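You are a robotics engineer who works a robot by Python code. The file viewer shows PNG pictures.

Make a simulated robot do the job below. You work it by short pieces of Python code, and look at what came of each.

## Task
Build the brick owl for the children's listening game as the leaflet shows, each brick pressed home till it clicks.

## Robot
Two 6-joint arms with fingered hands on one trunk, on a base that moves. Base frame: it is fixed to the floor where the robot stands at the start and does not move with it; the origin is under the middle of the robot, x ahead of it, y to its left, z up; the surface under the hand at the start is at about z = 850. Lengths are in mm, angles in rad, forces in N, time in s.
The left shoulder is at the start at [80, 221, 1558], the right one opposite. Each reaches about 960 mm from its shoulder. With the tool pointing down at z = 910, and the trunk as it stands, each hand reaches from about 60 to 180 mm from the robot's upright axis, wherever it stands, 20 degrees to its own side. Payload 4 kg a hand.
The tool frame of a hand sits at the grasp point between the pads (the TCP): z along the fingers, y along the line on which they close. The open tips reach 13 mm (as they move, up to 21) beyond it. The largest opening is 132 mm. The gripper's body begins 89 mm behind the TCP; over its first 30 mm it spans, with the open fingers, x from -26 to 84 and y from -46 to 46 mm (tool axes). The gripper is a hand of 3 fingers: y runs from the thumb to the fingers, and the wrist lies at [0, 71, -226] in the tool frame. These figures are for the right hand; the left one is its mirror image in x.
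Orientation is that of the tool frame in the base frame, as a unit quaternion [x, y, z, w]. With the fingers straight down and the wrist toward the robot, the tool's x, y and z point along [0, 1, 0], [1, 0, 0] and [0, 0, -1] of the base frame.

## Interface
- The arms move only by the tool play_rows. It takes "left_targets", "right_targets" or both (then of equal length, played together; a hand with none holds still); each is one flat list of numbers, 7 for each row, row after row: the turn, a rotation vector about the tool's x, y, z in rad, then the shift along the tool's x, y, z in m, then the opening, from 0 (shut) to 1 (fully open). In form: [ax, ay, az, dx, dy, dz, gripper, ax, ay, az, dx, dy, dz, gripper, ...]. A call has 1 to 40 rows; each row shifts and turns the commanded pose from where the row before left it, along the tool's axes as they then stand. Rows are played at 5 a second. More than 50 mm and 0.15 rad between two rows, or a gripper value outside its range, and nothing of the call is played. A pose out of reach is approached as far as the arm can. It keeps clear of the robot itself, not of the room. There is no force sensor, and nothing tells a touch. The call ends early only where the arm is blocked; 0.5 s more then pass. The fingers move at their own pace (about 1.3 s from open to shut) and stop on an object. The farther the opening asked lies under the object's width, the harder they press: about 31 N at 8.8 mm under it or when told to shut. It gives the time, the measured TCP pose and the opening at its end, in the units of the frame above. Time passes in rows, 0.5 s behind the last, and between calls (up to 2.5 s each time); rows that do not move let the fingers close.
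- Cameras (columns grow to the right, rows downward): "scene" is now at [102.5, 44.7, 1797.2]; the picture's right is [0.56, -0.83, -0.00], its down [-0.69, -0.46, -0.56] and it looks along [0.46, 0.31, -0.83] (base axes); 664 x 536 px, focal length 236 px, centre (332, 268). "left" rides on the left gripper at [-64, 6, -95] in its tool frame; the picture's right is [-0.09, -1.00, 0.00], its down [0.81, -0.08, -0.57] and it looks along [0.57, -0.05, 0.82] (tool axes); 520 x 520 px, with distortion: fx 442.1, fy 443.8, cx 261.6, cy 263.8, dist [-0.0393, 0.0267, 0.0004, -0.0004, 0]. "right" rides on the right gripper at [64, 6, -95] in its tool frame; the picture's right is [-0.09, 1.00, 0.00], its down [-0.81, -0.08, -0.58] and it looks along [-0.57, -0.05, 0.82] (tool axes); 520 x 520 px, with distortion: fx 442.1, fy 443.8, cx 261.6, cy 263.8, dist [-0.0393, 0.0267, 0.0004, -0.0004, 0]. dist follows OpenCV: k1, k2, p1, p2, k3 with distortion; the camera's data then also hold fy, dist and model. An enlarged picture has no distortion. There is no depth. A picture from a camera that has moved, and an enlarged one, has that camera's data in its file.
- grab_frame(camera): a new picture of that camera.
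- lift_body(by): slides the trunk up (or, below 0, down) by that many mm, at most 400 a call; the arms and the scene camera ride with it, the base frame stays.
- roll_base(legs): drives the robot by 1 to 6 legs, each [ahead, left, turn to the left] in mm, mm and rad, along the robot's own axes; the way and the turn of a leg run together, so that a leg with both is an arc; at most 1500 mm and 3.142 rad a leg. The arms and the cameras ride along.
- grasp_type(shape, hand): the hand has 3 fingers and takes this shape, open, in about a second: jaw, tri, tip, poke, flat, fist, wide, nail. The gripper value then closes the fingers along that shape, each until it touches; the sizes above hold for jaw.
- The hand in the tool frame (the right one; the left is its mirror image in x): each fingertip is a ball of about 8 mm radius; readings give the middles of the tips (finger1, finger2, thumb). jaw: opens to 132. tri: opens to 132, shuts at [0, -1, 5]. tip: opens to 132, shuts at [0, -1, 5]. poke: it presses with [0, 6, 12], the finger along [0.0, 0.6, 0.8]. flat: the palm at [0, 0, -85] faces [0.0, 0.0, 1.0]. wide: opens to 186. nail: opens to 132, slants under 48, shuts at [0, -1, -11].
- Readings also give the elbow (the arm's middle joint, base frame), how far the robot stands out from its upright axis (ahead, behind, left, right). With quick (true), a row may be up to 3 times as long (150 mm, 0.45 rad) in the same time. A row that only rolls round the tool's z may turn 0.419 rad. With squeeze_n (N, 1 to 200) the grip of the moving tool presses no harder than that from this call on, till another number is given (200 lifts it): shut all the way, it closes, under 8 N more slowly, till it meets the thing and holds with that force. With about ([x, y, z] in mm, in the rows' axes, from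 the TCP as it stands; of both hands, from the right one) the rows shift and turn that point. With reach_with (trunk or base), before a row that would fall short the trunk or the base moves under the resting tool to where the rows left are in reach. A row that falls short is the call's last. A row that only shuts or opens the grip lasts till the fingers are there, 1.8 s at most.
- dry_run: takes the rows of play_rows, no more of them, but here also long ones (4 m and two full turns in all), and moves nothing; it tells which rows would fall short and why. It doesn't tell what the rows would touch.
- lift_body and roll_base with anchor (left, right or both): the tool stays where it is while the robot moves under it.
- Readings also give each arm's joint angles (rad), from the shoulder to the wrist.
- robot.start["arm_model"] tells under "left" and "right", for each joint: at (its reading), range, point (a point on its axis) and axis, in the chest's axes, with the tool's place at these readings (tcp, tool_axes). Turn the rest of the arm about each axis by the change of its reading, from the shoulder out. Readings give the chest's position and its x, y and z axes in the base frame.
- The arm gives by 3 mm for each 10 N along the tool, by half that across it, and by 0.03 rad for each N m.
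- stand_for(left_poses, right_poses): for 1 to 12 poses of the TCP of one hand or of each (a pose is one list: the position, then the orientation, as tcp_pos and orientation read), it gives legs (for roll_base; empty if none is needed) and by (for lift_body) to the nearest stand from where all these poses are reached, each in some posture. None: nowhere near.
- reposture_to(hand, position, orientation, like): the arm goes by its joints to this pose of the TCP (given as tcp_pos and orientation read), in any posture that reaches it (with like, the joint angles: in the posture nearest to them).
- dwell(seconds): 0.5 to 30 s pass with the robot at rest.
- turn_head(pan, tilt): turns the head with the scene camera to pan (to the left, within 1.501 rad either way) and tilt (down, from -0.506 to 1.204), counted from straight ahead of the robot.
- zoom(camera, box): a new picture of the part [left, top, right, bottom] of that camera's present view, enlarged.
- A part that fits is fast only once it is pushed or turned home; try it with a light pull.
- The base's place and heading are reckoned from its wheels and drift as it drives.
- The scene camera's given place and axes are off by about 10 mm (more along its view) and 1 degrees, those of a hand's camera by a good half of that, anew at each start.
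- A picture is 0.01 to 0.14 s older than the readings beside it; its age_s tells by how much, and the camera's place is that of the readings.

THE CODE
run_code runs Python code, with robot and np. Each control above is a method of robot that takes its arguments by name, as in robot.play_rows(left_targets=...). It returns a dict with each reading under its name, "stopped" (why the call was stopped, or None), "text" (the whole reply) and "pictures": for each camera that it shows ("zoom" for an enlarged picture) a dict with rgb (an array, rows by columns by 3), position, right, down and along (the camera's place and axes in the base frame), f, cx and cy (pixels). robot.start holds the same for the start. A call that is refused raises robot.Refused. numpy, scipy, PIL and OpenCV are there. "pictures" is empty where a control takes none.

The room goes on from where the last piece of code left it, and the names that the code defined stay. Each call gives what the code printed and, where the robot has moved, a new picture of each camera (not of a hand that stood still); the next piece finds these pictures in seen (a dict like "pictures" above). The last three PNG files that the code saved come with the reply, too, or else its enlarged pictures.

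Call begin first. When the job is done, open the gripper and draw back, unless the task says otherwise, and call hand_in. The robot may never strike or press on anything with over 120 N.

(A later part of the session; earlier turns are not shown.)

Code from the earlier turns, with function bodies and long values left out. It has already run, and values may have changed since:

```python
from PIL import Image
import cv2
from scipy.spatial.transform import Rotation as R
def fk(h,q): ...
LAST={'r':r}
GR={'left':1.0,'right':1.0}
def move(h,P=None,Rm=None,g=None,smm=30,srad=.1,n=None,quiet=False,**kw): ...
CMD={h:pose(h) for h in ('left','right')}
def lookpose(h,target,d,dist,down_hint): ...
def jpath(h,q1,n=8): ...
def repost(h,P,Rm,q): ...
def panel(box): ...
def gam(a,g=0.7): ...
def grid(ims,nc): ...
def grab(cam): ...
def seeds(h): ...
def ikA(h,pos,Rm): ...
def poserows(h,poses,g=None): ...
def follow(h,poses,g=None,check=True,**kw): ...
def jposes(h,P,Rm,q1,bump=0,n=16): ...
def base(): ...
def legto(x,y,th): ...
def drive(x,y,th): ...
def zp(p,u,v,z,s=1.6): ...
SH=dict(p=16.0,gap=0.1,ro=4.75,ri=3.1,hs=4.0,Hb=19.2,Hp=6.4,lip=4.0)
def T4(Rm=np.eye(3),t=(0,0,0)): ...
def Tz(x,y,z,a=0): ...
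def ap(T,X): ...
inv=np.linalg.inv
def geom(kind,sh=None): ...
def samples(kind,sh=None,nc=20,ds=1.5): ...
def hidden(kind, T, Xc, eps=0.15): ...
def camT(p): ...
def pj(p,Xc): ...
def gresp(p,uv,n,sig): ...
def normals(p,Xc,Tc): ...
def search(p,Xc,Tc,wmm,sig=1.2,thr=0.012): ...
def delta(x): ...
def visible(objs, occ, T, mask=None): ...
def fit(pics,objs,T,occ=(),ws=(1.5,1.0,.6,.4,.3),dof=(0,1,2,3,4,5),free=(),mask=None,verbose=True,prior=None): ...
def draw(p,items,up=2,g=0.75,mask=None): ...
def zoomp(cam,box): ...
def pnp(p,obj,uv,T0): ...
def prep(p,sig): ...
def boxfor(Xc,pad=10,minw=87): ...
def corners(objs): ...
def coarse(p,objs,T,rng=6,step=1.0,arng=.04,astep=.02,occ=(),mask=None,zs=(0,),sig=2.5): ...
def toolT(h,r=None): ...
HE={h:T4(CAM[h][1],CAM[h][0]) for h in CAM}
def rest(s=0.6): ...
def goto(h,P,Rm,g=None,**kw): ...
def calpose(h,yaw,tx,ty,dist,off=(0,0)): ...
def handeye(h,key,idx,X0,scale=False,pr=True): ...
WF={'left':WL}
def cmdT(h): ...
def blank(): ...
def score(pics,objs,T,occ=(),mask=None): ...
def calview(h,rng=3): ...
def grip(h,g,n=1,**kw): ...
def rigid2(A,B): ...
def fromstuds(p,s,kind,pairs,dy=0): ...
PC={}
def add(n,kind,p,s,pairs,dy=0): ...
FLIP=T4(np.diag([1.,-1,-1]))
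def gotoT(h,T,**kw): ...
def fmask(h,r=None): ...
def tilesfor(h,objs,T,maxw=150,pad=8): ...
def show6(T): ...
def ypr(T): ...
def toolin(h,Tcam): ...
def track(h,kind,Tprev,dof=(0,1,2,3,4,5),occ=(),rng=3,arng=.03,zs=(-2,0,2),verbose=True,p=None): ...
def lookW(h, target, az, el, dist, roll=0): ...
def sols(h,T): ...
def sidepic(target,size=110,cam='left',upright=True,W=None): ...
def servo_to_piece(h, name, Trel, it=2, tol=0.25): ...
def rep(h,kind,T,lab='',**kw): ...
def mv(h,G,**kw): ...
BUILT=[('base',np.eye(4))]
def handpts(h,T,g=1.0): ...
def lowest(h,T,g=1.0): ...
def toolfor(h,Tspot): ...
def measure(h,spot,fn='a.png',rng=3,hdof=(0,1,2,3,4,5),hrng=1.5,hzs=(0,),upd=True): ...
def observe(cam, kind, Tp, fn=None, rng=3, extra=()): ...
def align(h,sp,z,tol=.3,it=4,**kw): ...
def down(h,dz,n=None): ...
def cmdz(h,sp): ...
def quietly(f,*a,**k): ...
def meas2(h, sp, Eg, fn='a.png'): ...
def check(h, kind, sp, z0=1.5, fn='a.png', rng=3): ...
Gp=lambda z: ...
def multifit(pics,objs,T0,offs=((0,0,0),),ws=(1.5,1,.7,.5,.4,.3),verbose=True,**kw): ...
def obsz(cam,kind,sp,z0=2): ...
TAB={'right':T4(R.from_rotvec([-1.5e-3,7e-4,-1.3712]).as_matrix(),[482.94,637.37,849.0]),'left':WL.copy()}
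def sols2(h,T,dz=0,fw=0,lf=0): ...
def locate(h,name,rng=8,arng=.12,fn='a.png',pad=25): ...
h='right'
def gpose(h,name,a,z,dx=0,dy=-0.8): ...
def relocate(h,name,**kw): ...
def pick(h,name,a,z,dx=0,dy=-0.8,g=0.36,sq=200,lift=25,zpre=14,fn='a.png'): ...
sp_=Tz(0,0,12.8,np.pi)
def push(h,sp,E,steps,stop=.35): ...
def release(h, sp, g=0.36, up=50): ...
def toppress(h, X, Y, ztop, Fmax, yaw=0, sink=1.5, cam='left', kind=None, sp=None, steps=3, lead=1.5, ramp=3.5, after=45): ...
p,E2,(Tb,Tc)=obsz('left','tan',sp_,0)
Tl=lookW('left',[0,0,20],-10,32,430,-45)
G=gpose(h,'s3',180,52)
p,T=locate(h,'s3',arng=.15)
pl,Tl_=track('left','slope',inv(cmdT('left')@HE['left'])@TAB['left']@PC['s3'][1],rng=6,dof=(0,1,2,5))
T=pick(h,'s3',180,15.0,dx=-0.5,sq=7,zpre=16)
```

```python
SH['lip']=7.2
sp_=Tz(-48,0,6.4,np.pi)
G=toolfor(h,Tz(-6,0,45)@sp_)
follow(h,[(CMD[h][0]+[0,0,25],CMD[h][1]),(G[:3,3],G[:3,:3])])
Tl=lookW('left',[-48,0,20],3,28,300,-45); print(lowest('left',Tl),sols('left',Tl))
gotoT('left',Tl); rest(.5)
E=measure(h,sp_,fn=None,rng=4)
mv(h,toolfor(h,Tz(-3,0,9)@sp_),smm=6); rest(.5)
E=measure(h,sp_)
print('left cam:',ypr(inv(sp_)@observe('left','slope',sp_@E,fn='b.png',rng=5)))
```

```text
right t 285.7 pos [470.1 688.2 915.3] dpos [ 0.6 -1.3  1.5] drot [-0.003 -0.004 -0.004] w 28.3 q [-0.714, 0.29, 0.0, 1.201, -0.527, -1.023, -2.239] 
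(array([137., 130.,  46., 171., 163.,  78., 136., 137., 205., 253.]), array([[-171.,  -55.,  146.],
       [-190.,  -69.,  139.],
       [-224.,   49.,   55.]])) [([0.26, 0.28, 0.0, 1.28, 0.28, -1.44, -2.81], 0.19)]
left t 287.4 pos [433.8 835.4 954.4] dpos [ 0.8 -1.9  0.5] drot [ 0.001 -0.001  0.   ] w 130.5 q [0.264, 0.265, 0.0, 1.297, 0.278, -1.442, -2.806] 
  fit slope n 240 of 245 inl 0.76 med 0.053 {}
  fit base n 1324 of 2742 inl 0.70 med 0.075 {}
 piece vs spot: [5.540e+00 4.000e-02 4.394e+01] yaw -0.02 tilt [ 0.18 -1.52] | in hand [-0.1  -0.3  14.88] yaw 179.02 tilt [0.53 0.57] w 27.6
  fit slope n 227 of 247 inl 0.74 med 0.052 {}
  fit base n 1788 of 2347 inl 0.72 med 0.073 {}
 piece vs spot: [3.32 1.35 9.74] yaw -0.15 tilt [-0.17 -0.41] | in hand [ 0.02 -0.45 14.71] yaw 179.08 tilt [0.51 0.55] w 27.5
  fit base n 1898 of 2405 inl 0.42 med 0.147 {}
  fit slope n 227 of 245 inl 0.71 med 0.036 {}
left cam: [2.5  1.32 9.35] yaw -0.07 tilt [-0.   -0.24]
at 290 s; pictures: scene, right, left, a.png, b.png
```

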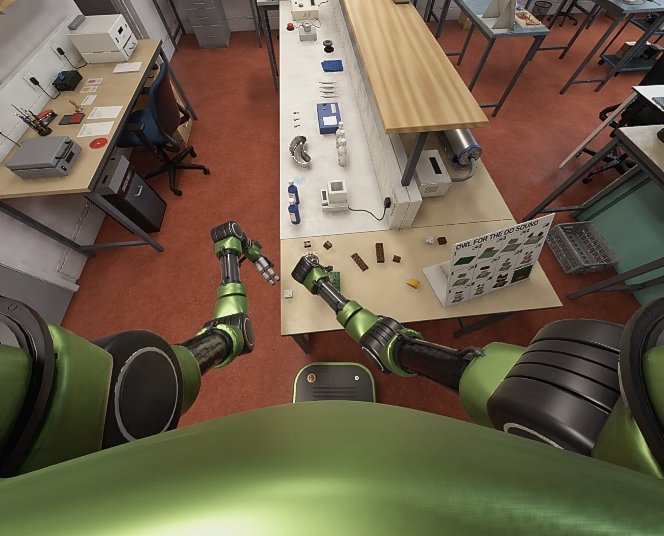

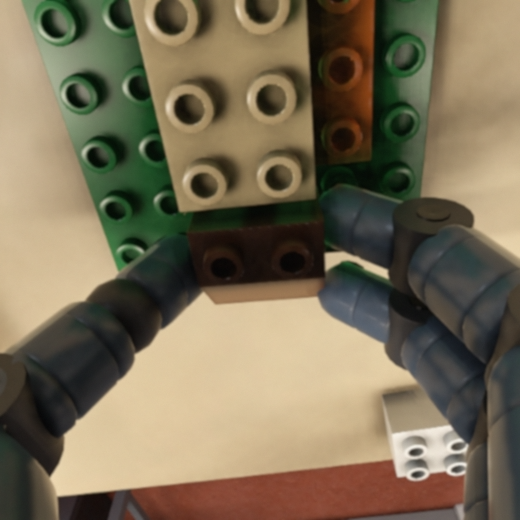

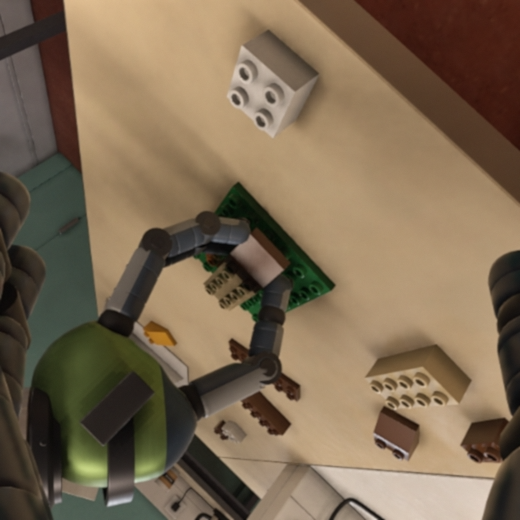

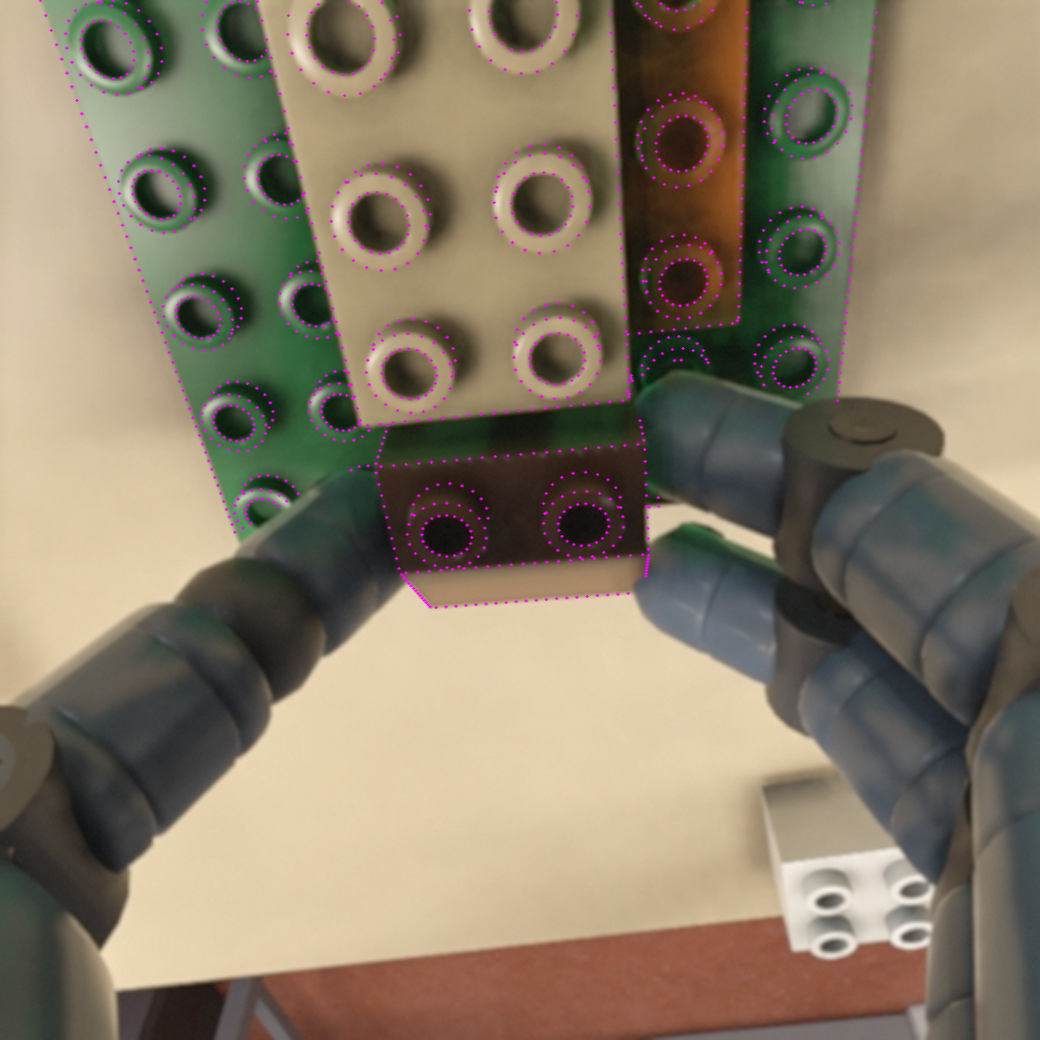

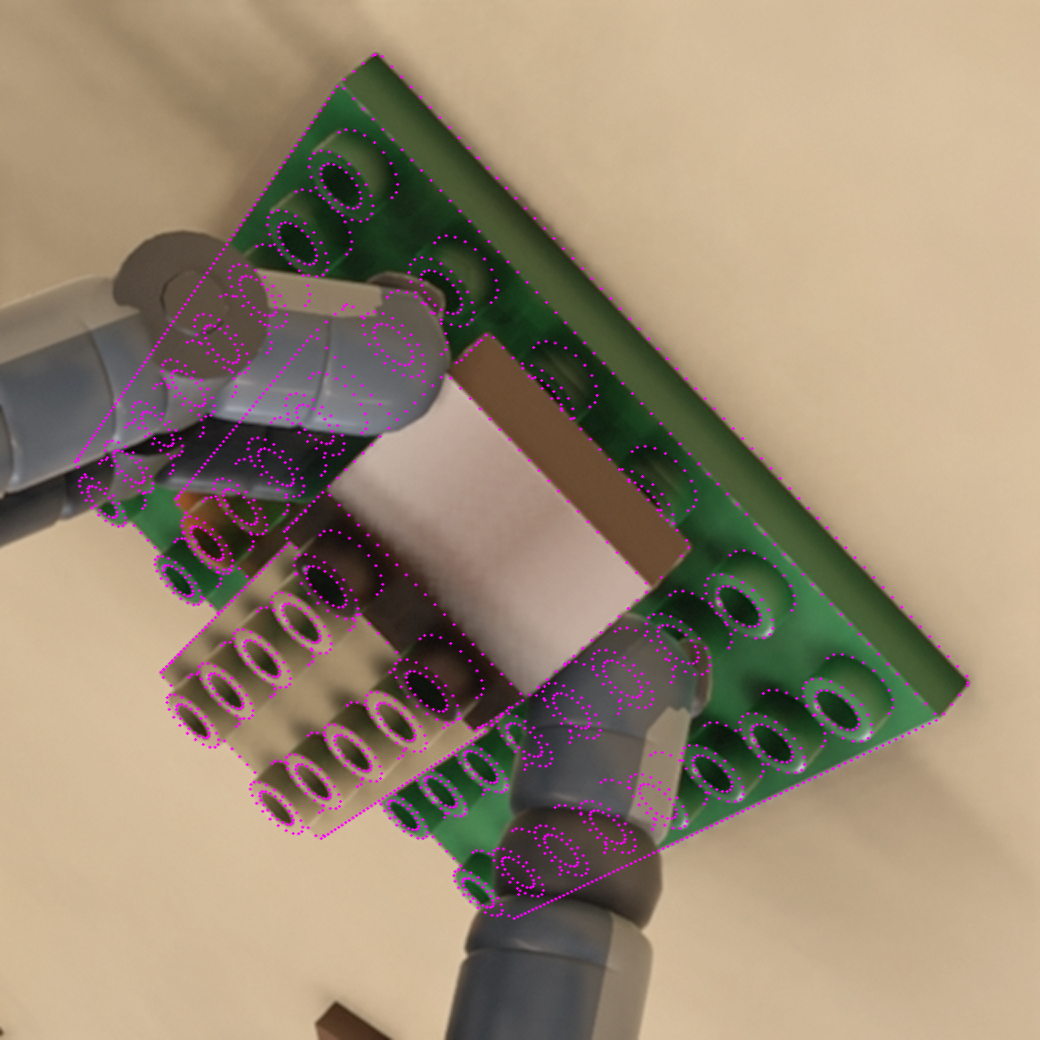

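```python
mv(h,toolfor(h,Tz(-0.4,0,7)@sp_),smm=3); rest(.5)
E=measure(h,sp_,fn=None)
if np.abs(E[:2,3]).max()>.6:
    mv(h,toolfor(h,Tz(-0.1,0,6)@sp_),smm=3); rest(.5); E=measure(h,sp_,fn=None)
E=push(h,sp_,E,(E[2,3]-4.4,1.2))
```

```text
fit slope n 225 of 246 inl 0.79 med 0.036 {}
  fit base n 1782 of 2295 inl 0.74 med 0.071 {}
 piece vs spot: [ 0.57 -0.48  6.55] yaw 0.30 tilt [-0.12  0.12] | in hand [-0.17 -0.43 14.97] yaw 179.15 tilt [0.54 0.48] w 27.5
cmd 4.4 piece [ 0.31 -1.05  4.09] yaw 0.26 tilt [-0.03  0.08] | hand [-0.19 -0.43 15.  ] yaw 179.14 tilt [0.52 0.48] w 27.0 z 875.9
cmd 3.2 piece [ 0.37 -0.97  3.82] yaw 0.32 tilt [-0.16 -0.21] | hand [-0.27 -0.4  14.96] yaw 179.12 tilt [0.64 0.78] w 27.0 z 874.9
at 293 s; pictures: scene, right, a.png
```

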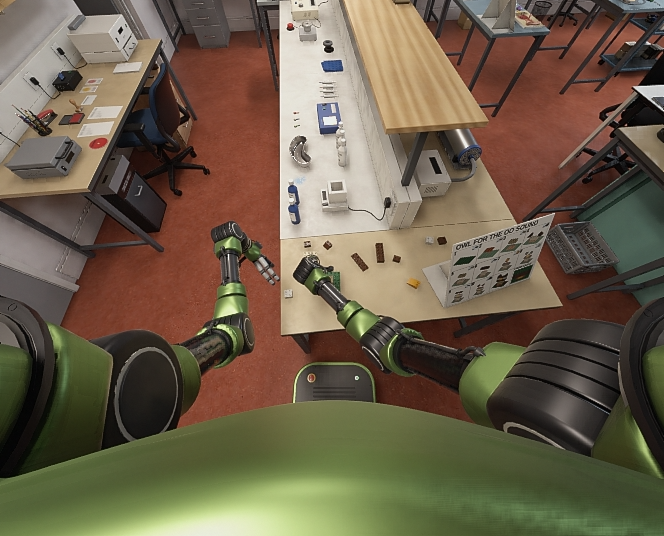

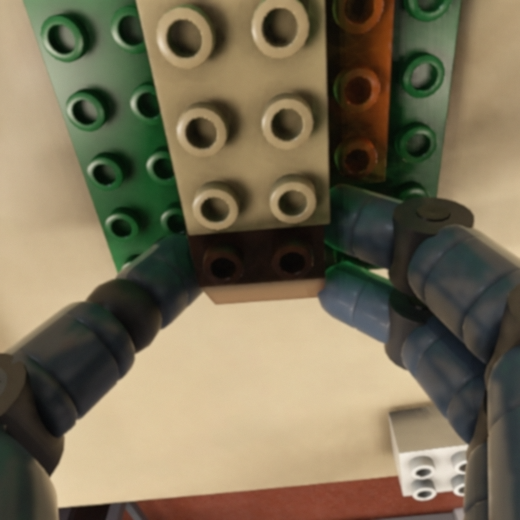

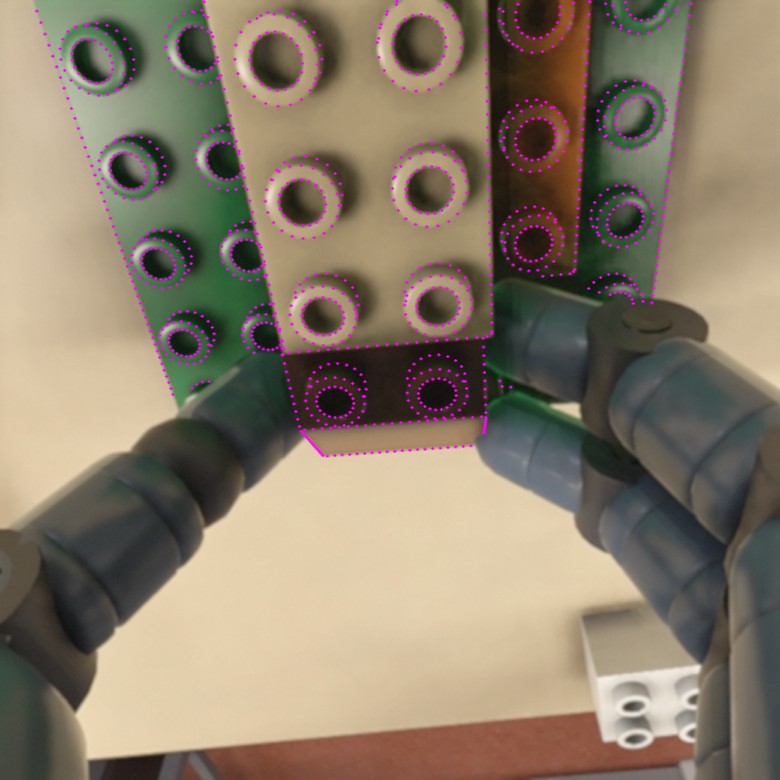

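```python
def nudge(h,sp,d,smm=1.5):
    P=CMD[h][0]+(WF[h]@sp)[:3,:3]@np.array(d,float); move(h,P,quiet=True,smm=smm); return rest(.5)
nudge(h,sp_,[0,0,1.6]); E=meas2(h,sp_,E,fn=None)
for i in range(3):
    if np.abs(E[:2,3]-[.15,0]).max()<.35: break
    nudge(h,sp_,[-.8*(E[0,3]-.15),-.8*E[1,3],0]); E=meas2(h,sp_,E,fn=None)
nudge(h,sp_,[0,0,-1.6]); E=meas2(h,sp_,E)
```

```text
cmd 4.8 piece [ 0.26 -0.88  4.85] yaw 0.10 tilt [ 0.05 -0.01] | hand [-0.38 -0.41 15.15] yaw 179.32 tilt [0.44 0.52] w 27.0 z 877.5
cmd 4.8 piece [0.04 0.17 4.19] yaw 0.32 tilt [-0.06  0.1 ] | hand [-0.19 -0.45 14.98] yaw 179.11 tilt [0.56 0.44] w 27.9 z 876.2
cmd 3.2 piece [0.09 0.02 3.86] yaw 0.02 tilt [0.01 2.12] | hand [-0.19 -1.3  14.79] yaw 179.16 tilt [ 0.51 -1.62] w 28.1 z 874.1
at 297 s; pictures: scene, a.png
```

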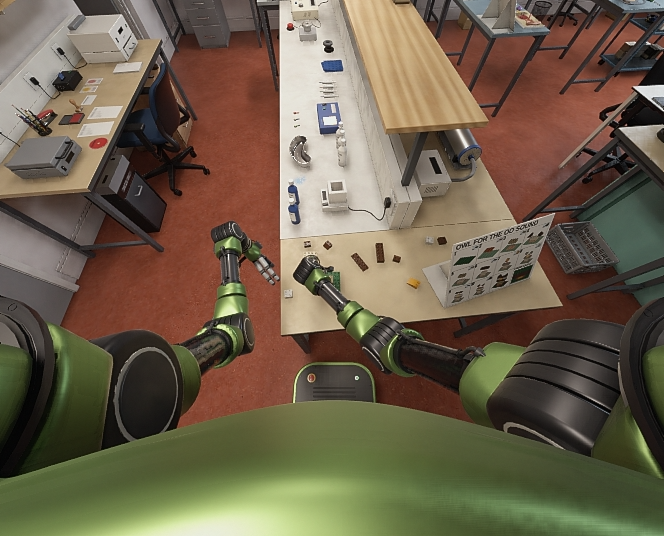

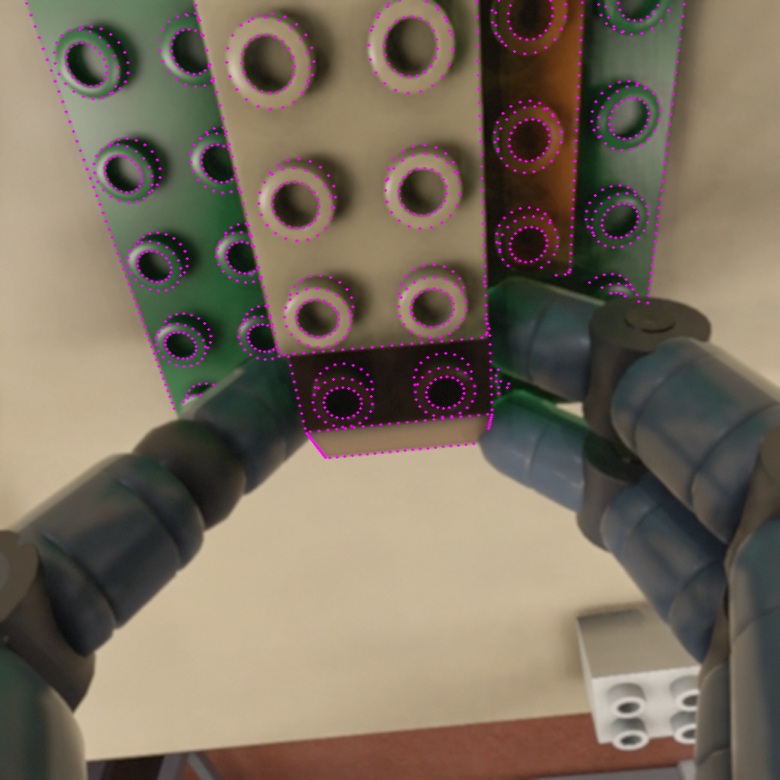

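```python
nudge(h,sp_,[0,0,0.8]); grip(h,0.33,squeeze_n=200); move(h,CMD[h][0]+WF[h][:3,2]*45,smm=6,quiet=True); grip(h,0.7); rest(.5)
E=check(h,'slope',sp_,z0=3.7,rng=4,fn=None)
print('left cam:',ypr(inv(sp_)@observe('left','slope',sp_@E,fn=None,rng=3)))
assert np.abs(E[:2,3]).max()<.8
toppress(h,-54.5,0,29.8,32,kind='slope',sp=sp_,steps=3,ramp=4)
grip(h,0.8); rest(.5)
E=check(h,'slope',sp_,z0=.5,rng=4); print(show6(WF[h]))
p,E2,(Tb,Tc)=obsz('left','slope',sp_,0); print(ypr(E2))
Image.fromarray(gam(p['rgb'])).resize((780,780),Image.LANCZOS).save('b.png')
```

```text
fit base n 2319 of 2684 inl 0.69 med 0.071 {}
  fit slope n 196 of 199 inl 0.69 med 0.061 {}
 CHECK slope [-0.06  0.02  3.82] yaw -0.01 tilt [0.13 1.75]
  fit base n 2362 of 2409 inl 0.46 med 0.133 {}
  fit slope n 227 of 234 inl 0.81 med 0.033 {}
left cam: [-0.23  0.    3.67] yaw -0.03 tilt [-0.05  1.64]
  F~9 side [-0.7  1.1] [0.   0.   3.45] yaw -0.01 tilt [-1.06 -1.66] [[11.8, -4.2, 0.6], [-11.6, 0.6, 2.3], [0.3, 2.5, -1.1]]
  F~15 side [ 0.4 -0.1] [-0.   -0.    2.38] yaw 0.02 tilt [ 0.79 -1.43] [[11.3, -7.0, -0.5], [-11.6, 0.6, 2.3], [0.3, 2.5, -1.1]]
  F~23 side [0.1 1.1] [-0.    0.    2.53] yaw 0.03 tilt [ 1.42 -1.43] [[12.0, -8.4, -2.7], [-11.6, 0.6, 2.3], [0.4, 4.0, -1.1]]
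  fit base n 1173 of 2704 inl 0.66 med 0.078 {}
  fit slope n 169 of 213 inl 0.62 med 0.082 {}
 CHECK slope [-0.62  0.06  3.59] yaw 0.08 tilt [-0.09 -2.96]
[480.13 637.09 848.66] rot [-3.9000e-03 -5.0000e-04 -1.3611e+00]
[ 0.   -0.    3.81] yaw 0.00 tilt [ 1.68 -0.15]
at 319 s; pictures: scene, right, c.png, a.png, b.png
```

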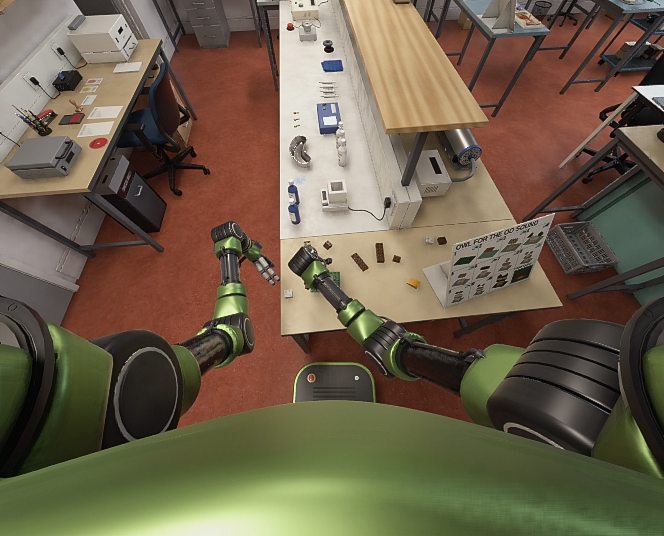

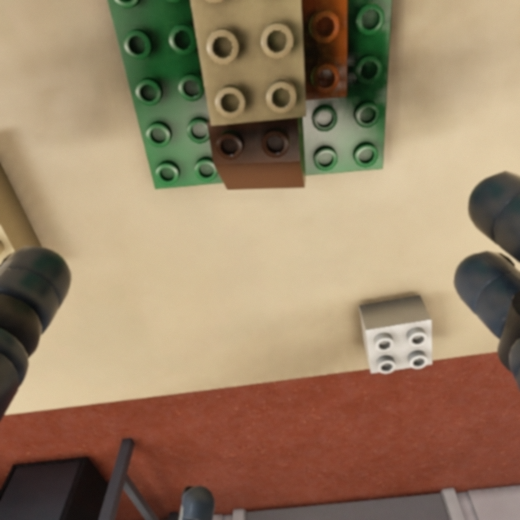

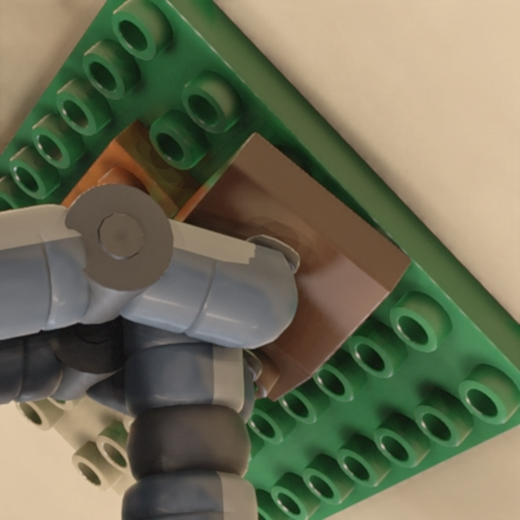

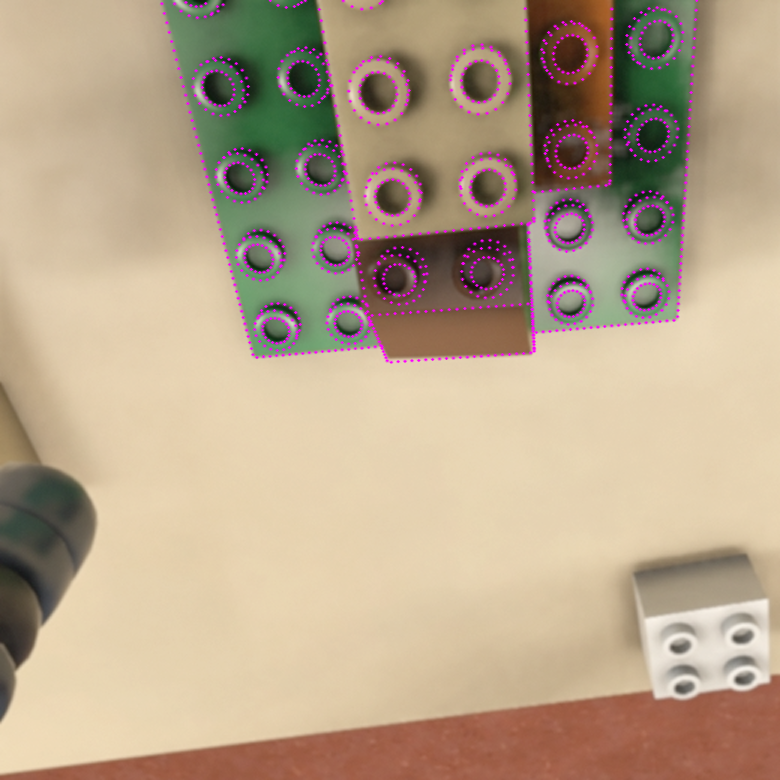

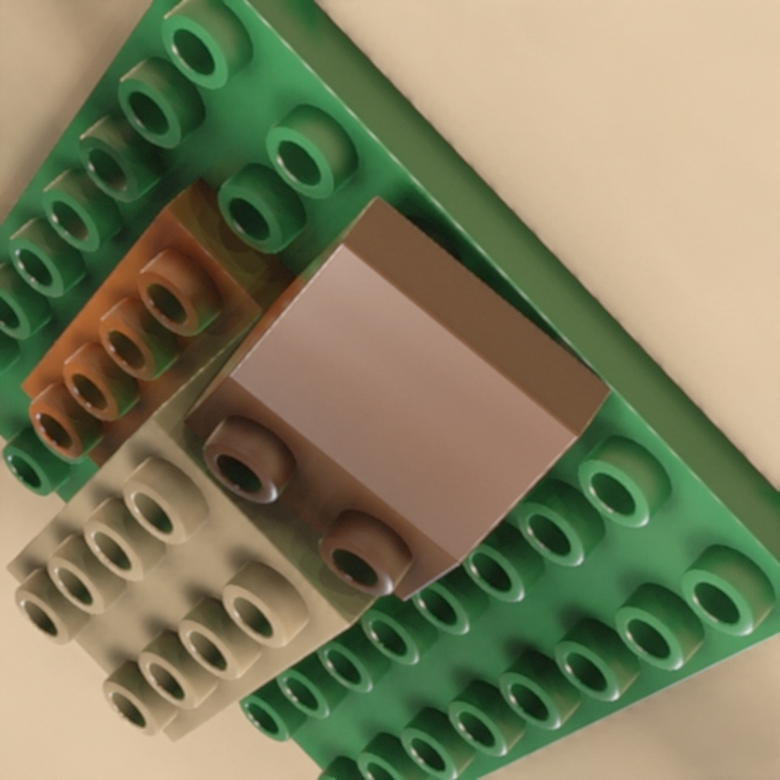

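```python
mv(h,WF[h]@Tz(-20,0,95)@FLIP,smm=15)
ims=[]
r=grip(h,1.0); ims.append(sidepic([-20,0,125],230)[1]); print(r[h+'_fingertips'])
r=robot.grasp_type(shape='poke',hand=h); LAST['r']=r; GR[h]=1.0; r=rest(); print('poke',r[h+'_gripper_width'],r[h+'_fingertips']); ims.append(sidepic([-20,0,125],230)[1])
r=grip(h,0.0); print('poke shut',r[h+'_gripper_width'],r[h+'_fingertips']); ims.append(sidepic([-20,0,125],230)[1])
r=robot.grasp_type(shape='fist',hand=h); LAST['r']=r; GR[h]=1.0; r=rest(); print('fist',r[h+'_gripper_width'],r[h+'_fingertips']); ims.append(sidepic([-20,0,125],230)[1])
Image.fromarray(grid(ims,2)).save('a.png')
```

```text
[[12.3, 74.1, 5.3], [-12.0, 74.2, 4.9], [0.2, -75.0, 4.3]]
poke 0.0 [[11.8, 14.3, -20.5], [-12.9, 13.2, -20.8], [0.4, 25.9, -13.0]]
poke shut 0.0 [[11.8, 14.3, -20.5], [-12.9, 13.2, -20.8], [0.4, 25.9, -13.0]]
fist 0.0 [[12.0, -34.1, -77.5], [-11.8, -35.1, -77.0], [0.3, 5.1, 5.3]]
at 326 s; pictures: scene, right, a.png
```

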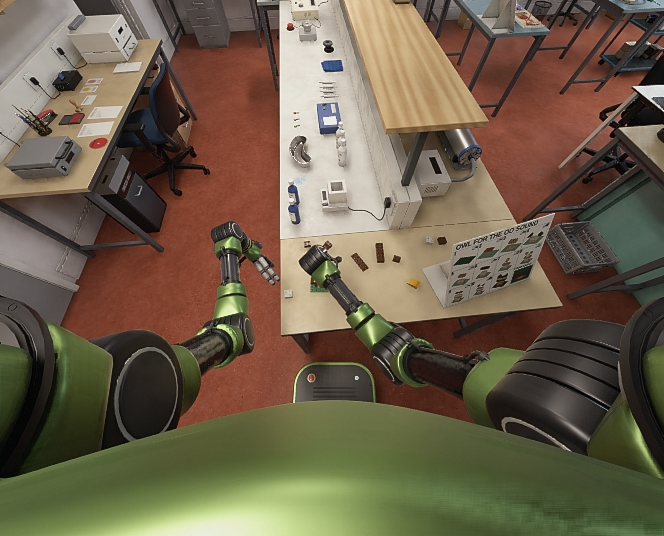

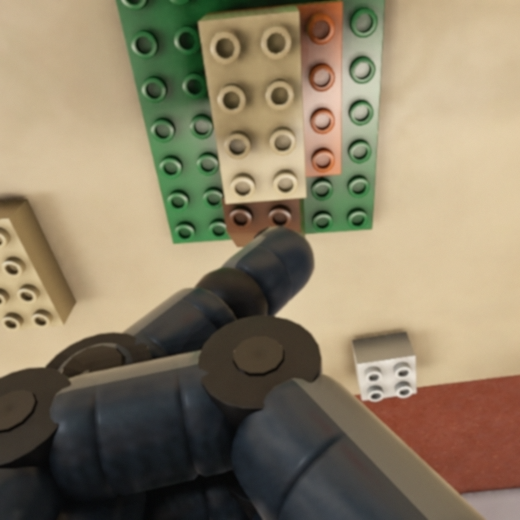

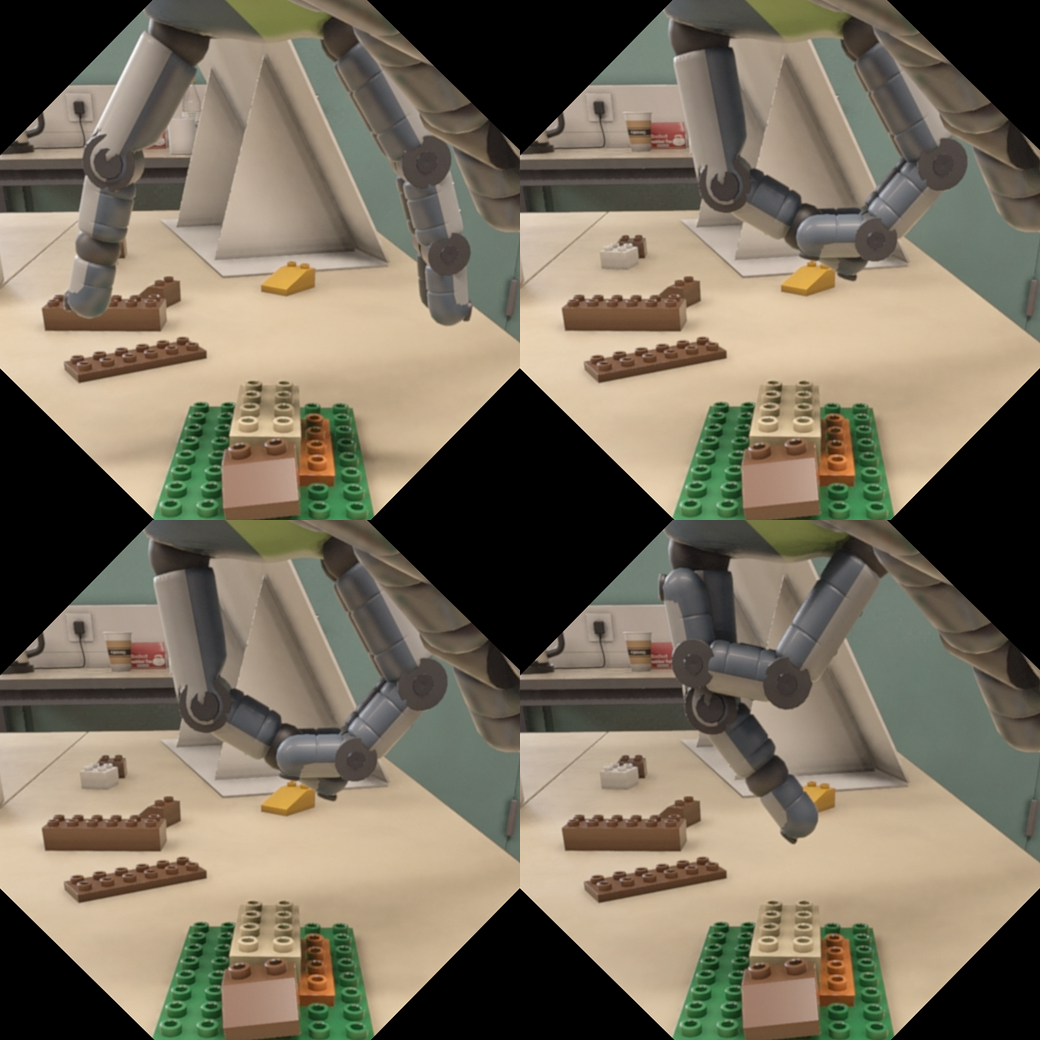

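```python
TIP={'right':np.array([0.2,5.2,5.2]),'left':np.array([0,5.2,5.2])}
def thumbpose(h,X,Y,Z,yaw=0,tilt=25):
    # ball centre at (X,Y,Z) of the owl frame, thumb upright
    Rm=(Tz(0,0,0,yaw)@FLIP)[:3,:3]@R.from_rotvec([np.radians(tilt),0,0]).as_matrix()
    return WF[h]@T4(Rm,np.array([X,Y,Z])-Rm@TIP[h])
G=thumbpose(h,-43,0,62); print((inv(WF[h])@G)[:3,:3]@[0,.5,.866],sols(h,G),sols(h,thumbpose(h,-43,0,25)))
gotoT(h,G); r=rest(); print(r[h+'_fingertips'])
def ballview(h,fn='a.png'):
    c=ap(inv(HE[h]),TIP[h][None]); p=zoomp(h,boxfor(c,55)); im=cv2.resize(gam(p['rgb'],.6),None,fx=1.5,fy=1.5)
    d=c[0]/np.linalg.norm(c[0]); a=np.cross(d,[0,0,1.]); a/=np.linalg.norm(a); b=np.cross(d,a)
    for t in np.linspace(0,6.28,48):
        u=(pj(p,c+8*(a*np.cos(t)+b*np.sin(t)))[0]+.5)*1.5; cv2.circle(im,(int(u[0]),int(u[1])),1,(255,0,255),-1)
    Image.fromarray(im).save(fn); print('px/mm',p['f']/c[0,2]*1.5)
ballview(h)
Tp=sp_@T4(R.from_rotvec([np.radians(6),0,0]).as_matrix(),(0,0,1.8))
print('left cam:',ypr(inv(sp_)@observe('left','slope',Tp,fn='b.png',rng=3)))
```

```text
[-9.41791868e-18 -8.71664789e-02 -9.96171674e-01] [([-0.83, 0.11, 0.0, 1.28, -1.14, -0.82, -1.74], 1.04)] [([-0.83, 0.15, 0.0, 1.11, -1.25, -0.78, -1.58], 1.04)]
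right t 327.0 pos [471.1 679.4 918.9] dpos [-2.6 -0.7  1.5] drot [ 0.001 -0.     0.   ] w 0.0 q [-0.833, 0.101, 0.0, 1.302, -1.129, -0.833, -1.749] 
[[12.0, -34.1, -77.5], [-11.8, -35.1, -77.0], [0.3, 5.1, 5.3]]
px/mm 26.795964563781766
  fit base n 2299 of 2408 inl 0.45 med 0.138 {}
  fit slope n 257 of 260 inl 0.81 med 0.045 {}
left cam: [1.32 0.19 2.89] yaw -0.09 tilt [-0.48 -8.38]
at 328 s; pictures: scene, right, a.png, b.png
```

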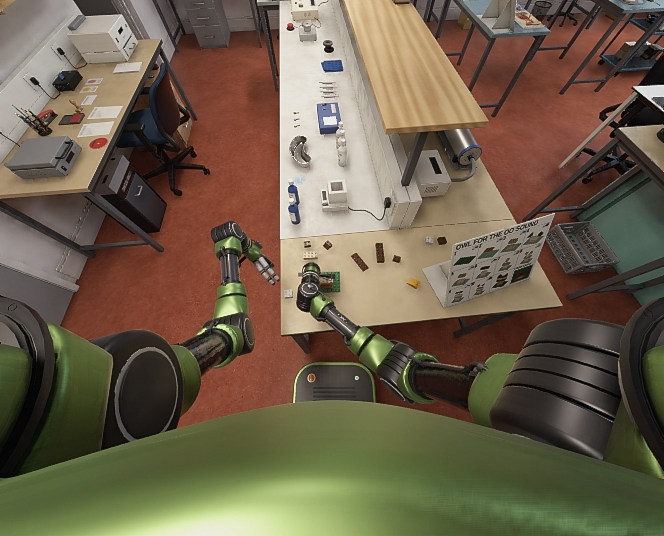

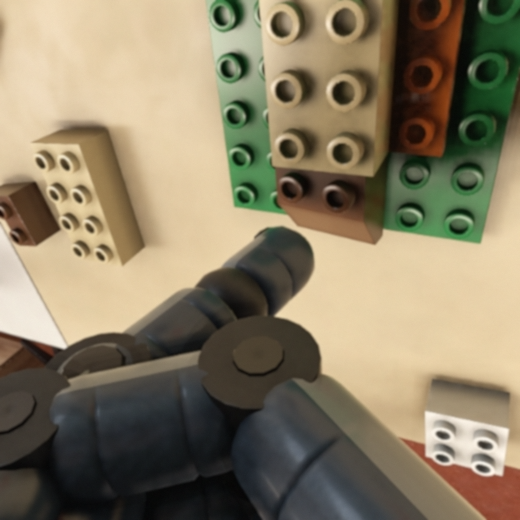

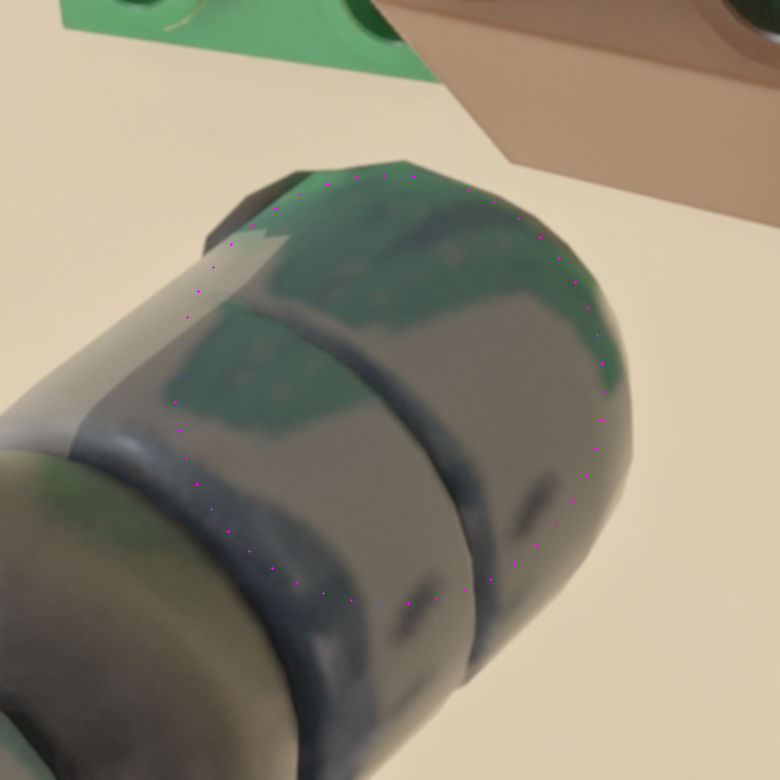

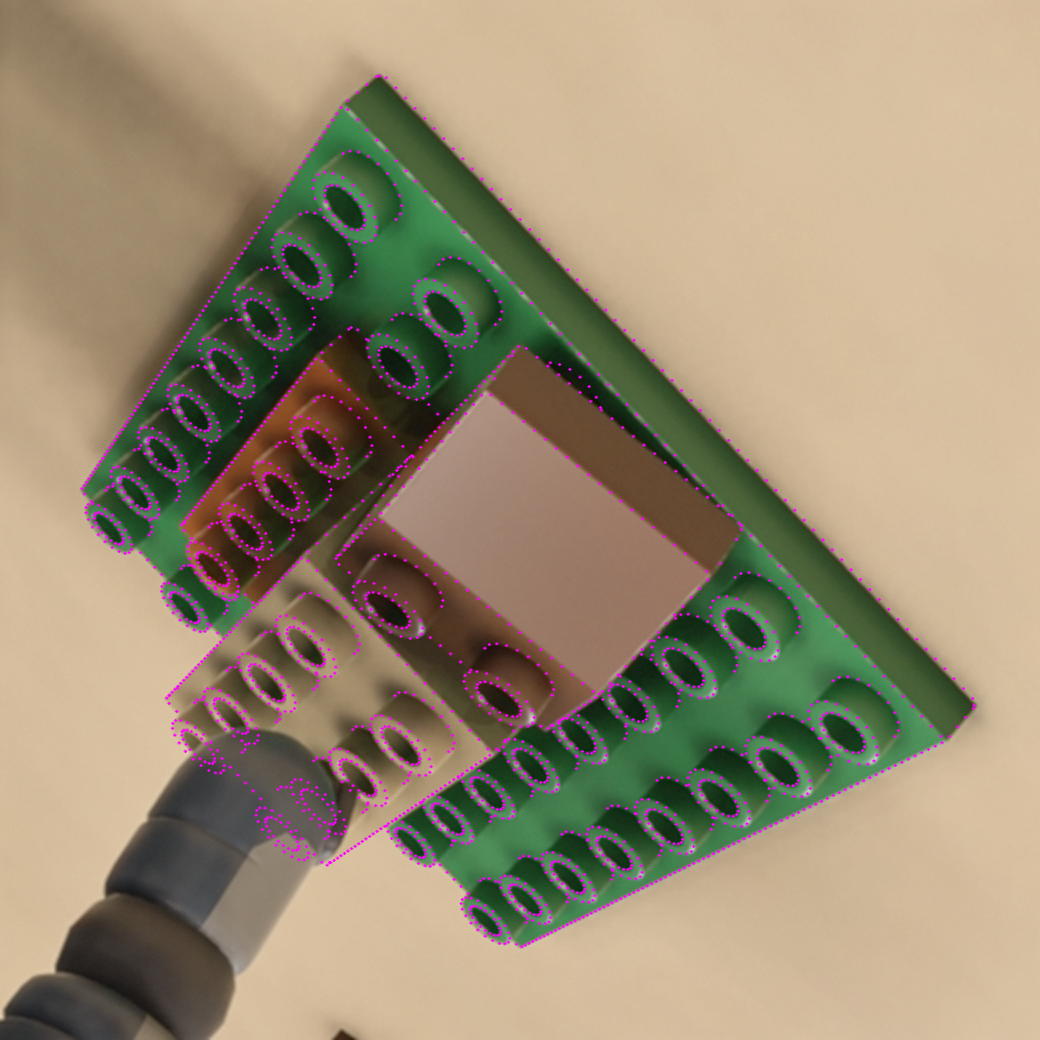

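```python
def refit(h,extra=(),rng=4,fn=None):
    T0=inv(cmdT(h)@HE[h])@WF[h]; m=fmask(h)
    big=zoomp(h,boxfor(ap(T0,corners(BUILT)),10)); occ=[(k,T0@t) for k,t in extra]
    T1,_=quietly(coarse,big,BUILT,T0,rng=rng,step=.75,arng=.0,occ=occ,mask=m,zs=(-2,0,2),sig=2.0)
    Tb=fit([big],BUILT,T1,occ=[(k,T1@t) for k,t in extra],mask=m,ws=(1.2,.8,.6,.4,.3))
    W=cmdT(h)@HE[h]@Tb; print('  frame moved',(inv(WF[h])@W)[:3,3].round(2)); WF[h]=W
    if fn: Image.fromarray(draw(big,[(BUILT,Tb)],mask=m,up=1.5)).save(fn)
def thumbpress(h,X,Y,zc,Fs,dY=0,yaw=0,tilt=25,cam='left',kind=None,sp=None,after=25,ff=0.05,z0=1.0,fn='c.png'):
    # zc: height of the ball's centre when it rests on the piece at home
    Ry=Tz(0,0,0,yaw)[:3,:3]
    mv(h,thumbpose(h,X,Y,zc+18,yaw,tilt),smm=12); mv(h,thumbpose(h,X,Y,zc+7,yaw,tilt),smm=6); r=rest(.5)
    P0=np.array(r[h+'_tcp_pos'])-CMD[h][0]
    for F in Fs:
        o=Ry@np.array([0,ff*F,0])
        mv(h,thumbpose(h,X+o[0],Y+dY*min(1,F/15)+o[1],zc-F*.29,yaw,tilt),smm=2.5); r=rest(.5)
        d=np.array(r[h+'_tcp_pos'])-CMD[h][0]-P0; txt=''
        if kind and cam: p,E,(Tb,Tc)=obsz(cam,kind,sp,z0); txt=ypr(E)
        print('  F~%.0f'%(d[2]/.27),'side',(WF[h][:3,:3].T@d)[:2].round(1),txt,r[h+'_fingertips'][2])
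        if d[2]/.27>max(Fs)+12: break
    if kind and cam and fn: Image.fromarray(gam(p['rgb'])).save(fn)
    mv(h,thumbpose(h,X,Y+dY,zc+3,yaw,tilt),smm=3); mv(h,thumbpose(h,X,Y+dY,zc+after,yaw,tilt),smm=10)
refit(h,[('slope',Tp)])
thumbpress(h,-41,-5.5,29.8+8,(5,14,22),dY=-2.5,kind='slope',sp=sp_); rest(.5)
p,E2,(Tb,Tc)=obsz('left','slope',sp_,0); print(ypr(E2))
Image.fromarray(gam(p['rgb'])).resize((780,780),Image.LANCZOS).save('b.png')
```

```text
fit base n 1298 of 2622 inl 0.62 med 0.088 {}
  frame moved [ 0.65 -1.19  0.11]
  F~4 side [-0.2  1.4] [-0.  0. -0.] yaw 0.00 tilt [-0.53  0.54] [0.0, -0.8, 7.2]
  F~12 side [-0.   1.1] [ 0.   -0.    2.73] yaw 0.02 tilt [ 1.77 -0.94] [-0.1, -4.0, 6.3]
  F~11 side [-0.9  2.4] [ 0.   -0.    1.23] yaw 0.00 tilt [ 1.06 -0.06] [0.6, -2.6, 7.6]
[0.   0.   1.35] yaw -0.00 tilt [1.32 0.59]
at 337 s; pictures: scene, right, c.png, b.png
```

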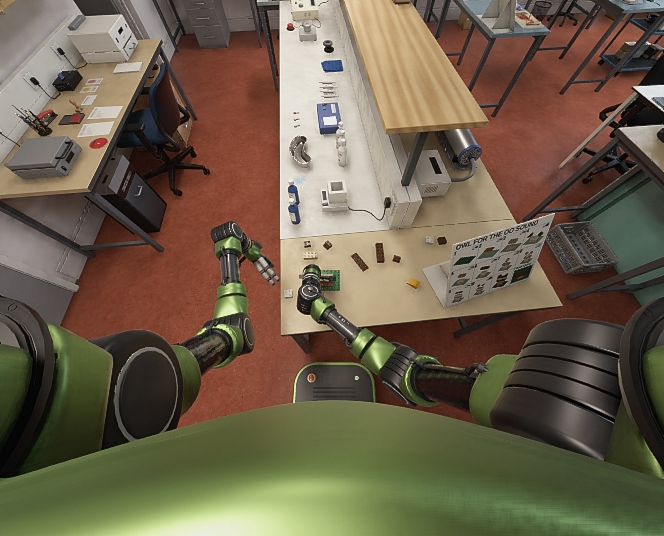

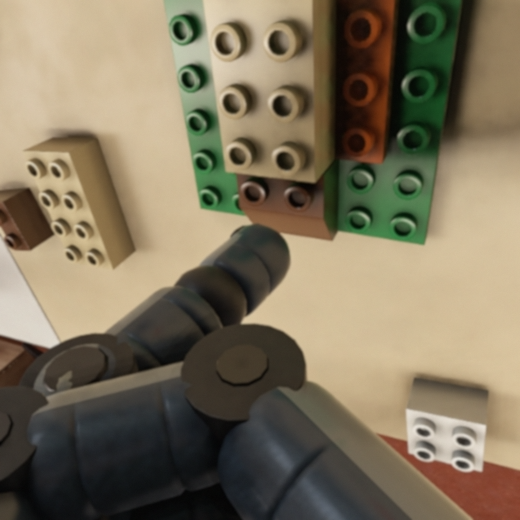

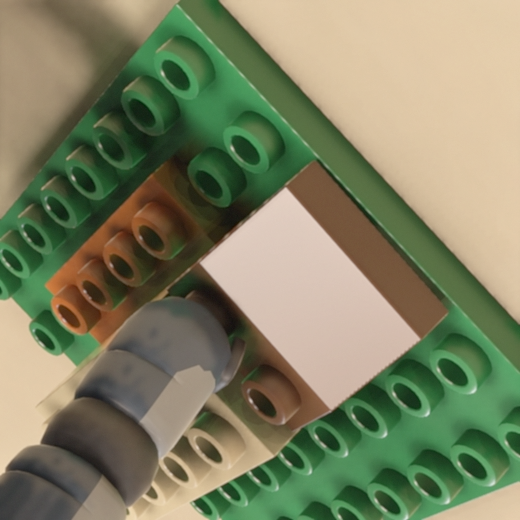

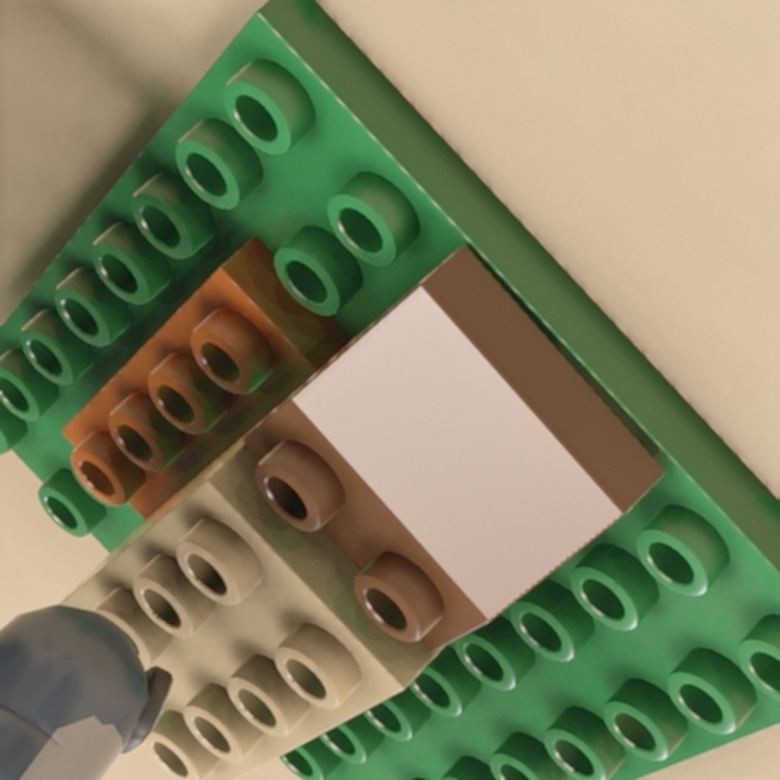

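```python
for i in range(2):
    r=rest(1.5); print(r[h+'_fingertips'])
TIP[h]=np.array(r[h+'_fingertips'][2]); TIP[h][0]=0.2
ballview(h)
Tp=Tz(0,0,1.0)@sp_
print('left cam:',ypr(inv(sp_)@observe('left','slope',Tp,fn=None,rng=3)))
```

```text
[[11.4, -34.5, -80.1], [-11.4, -35.6, -81.0], [-0.1, -0.8, 7.6]]
[[11.4, -34.5, -80.1], [-11.4, -35.6, -81.0], [-0.1, -0.8, 7.6]]
px/mm 26.28986649121314
  fit base n 1366 of 2393 inl 0.33 med 0.223 {}
  fit slope n 136 of 234 inl 0.68 med 0.034 {}
left cam: [ 3.12 -0.94  2.47] yaw 1.30 tilt [-1.19  2.38]
at 340 s; pictures: scene, a.png
```

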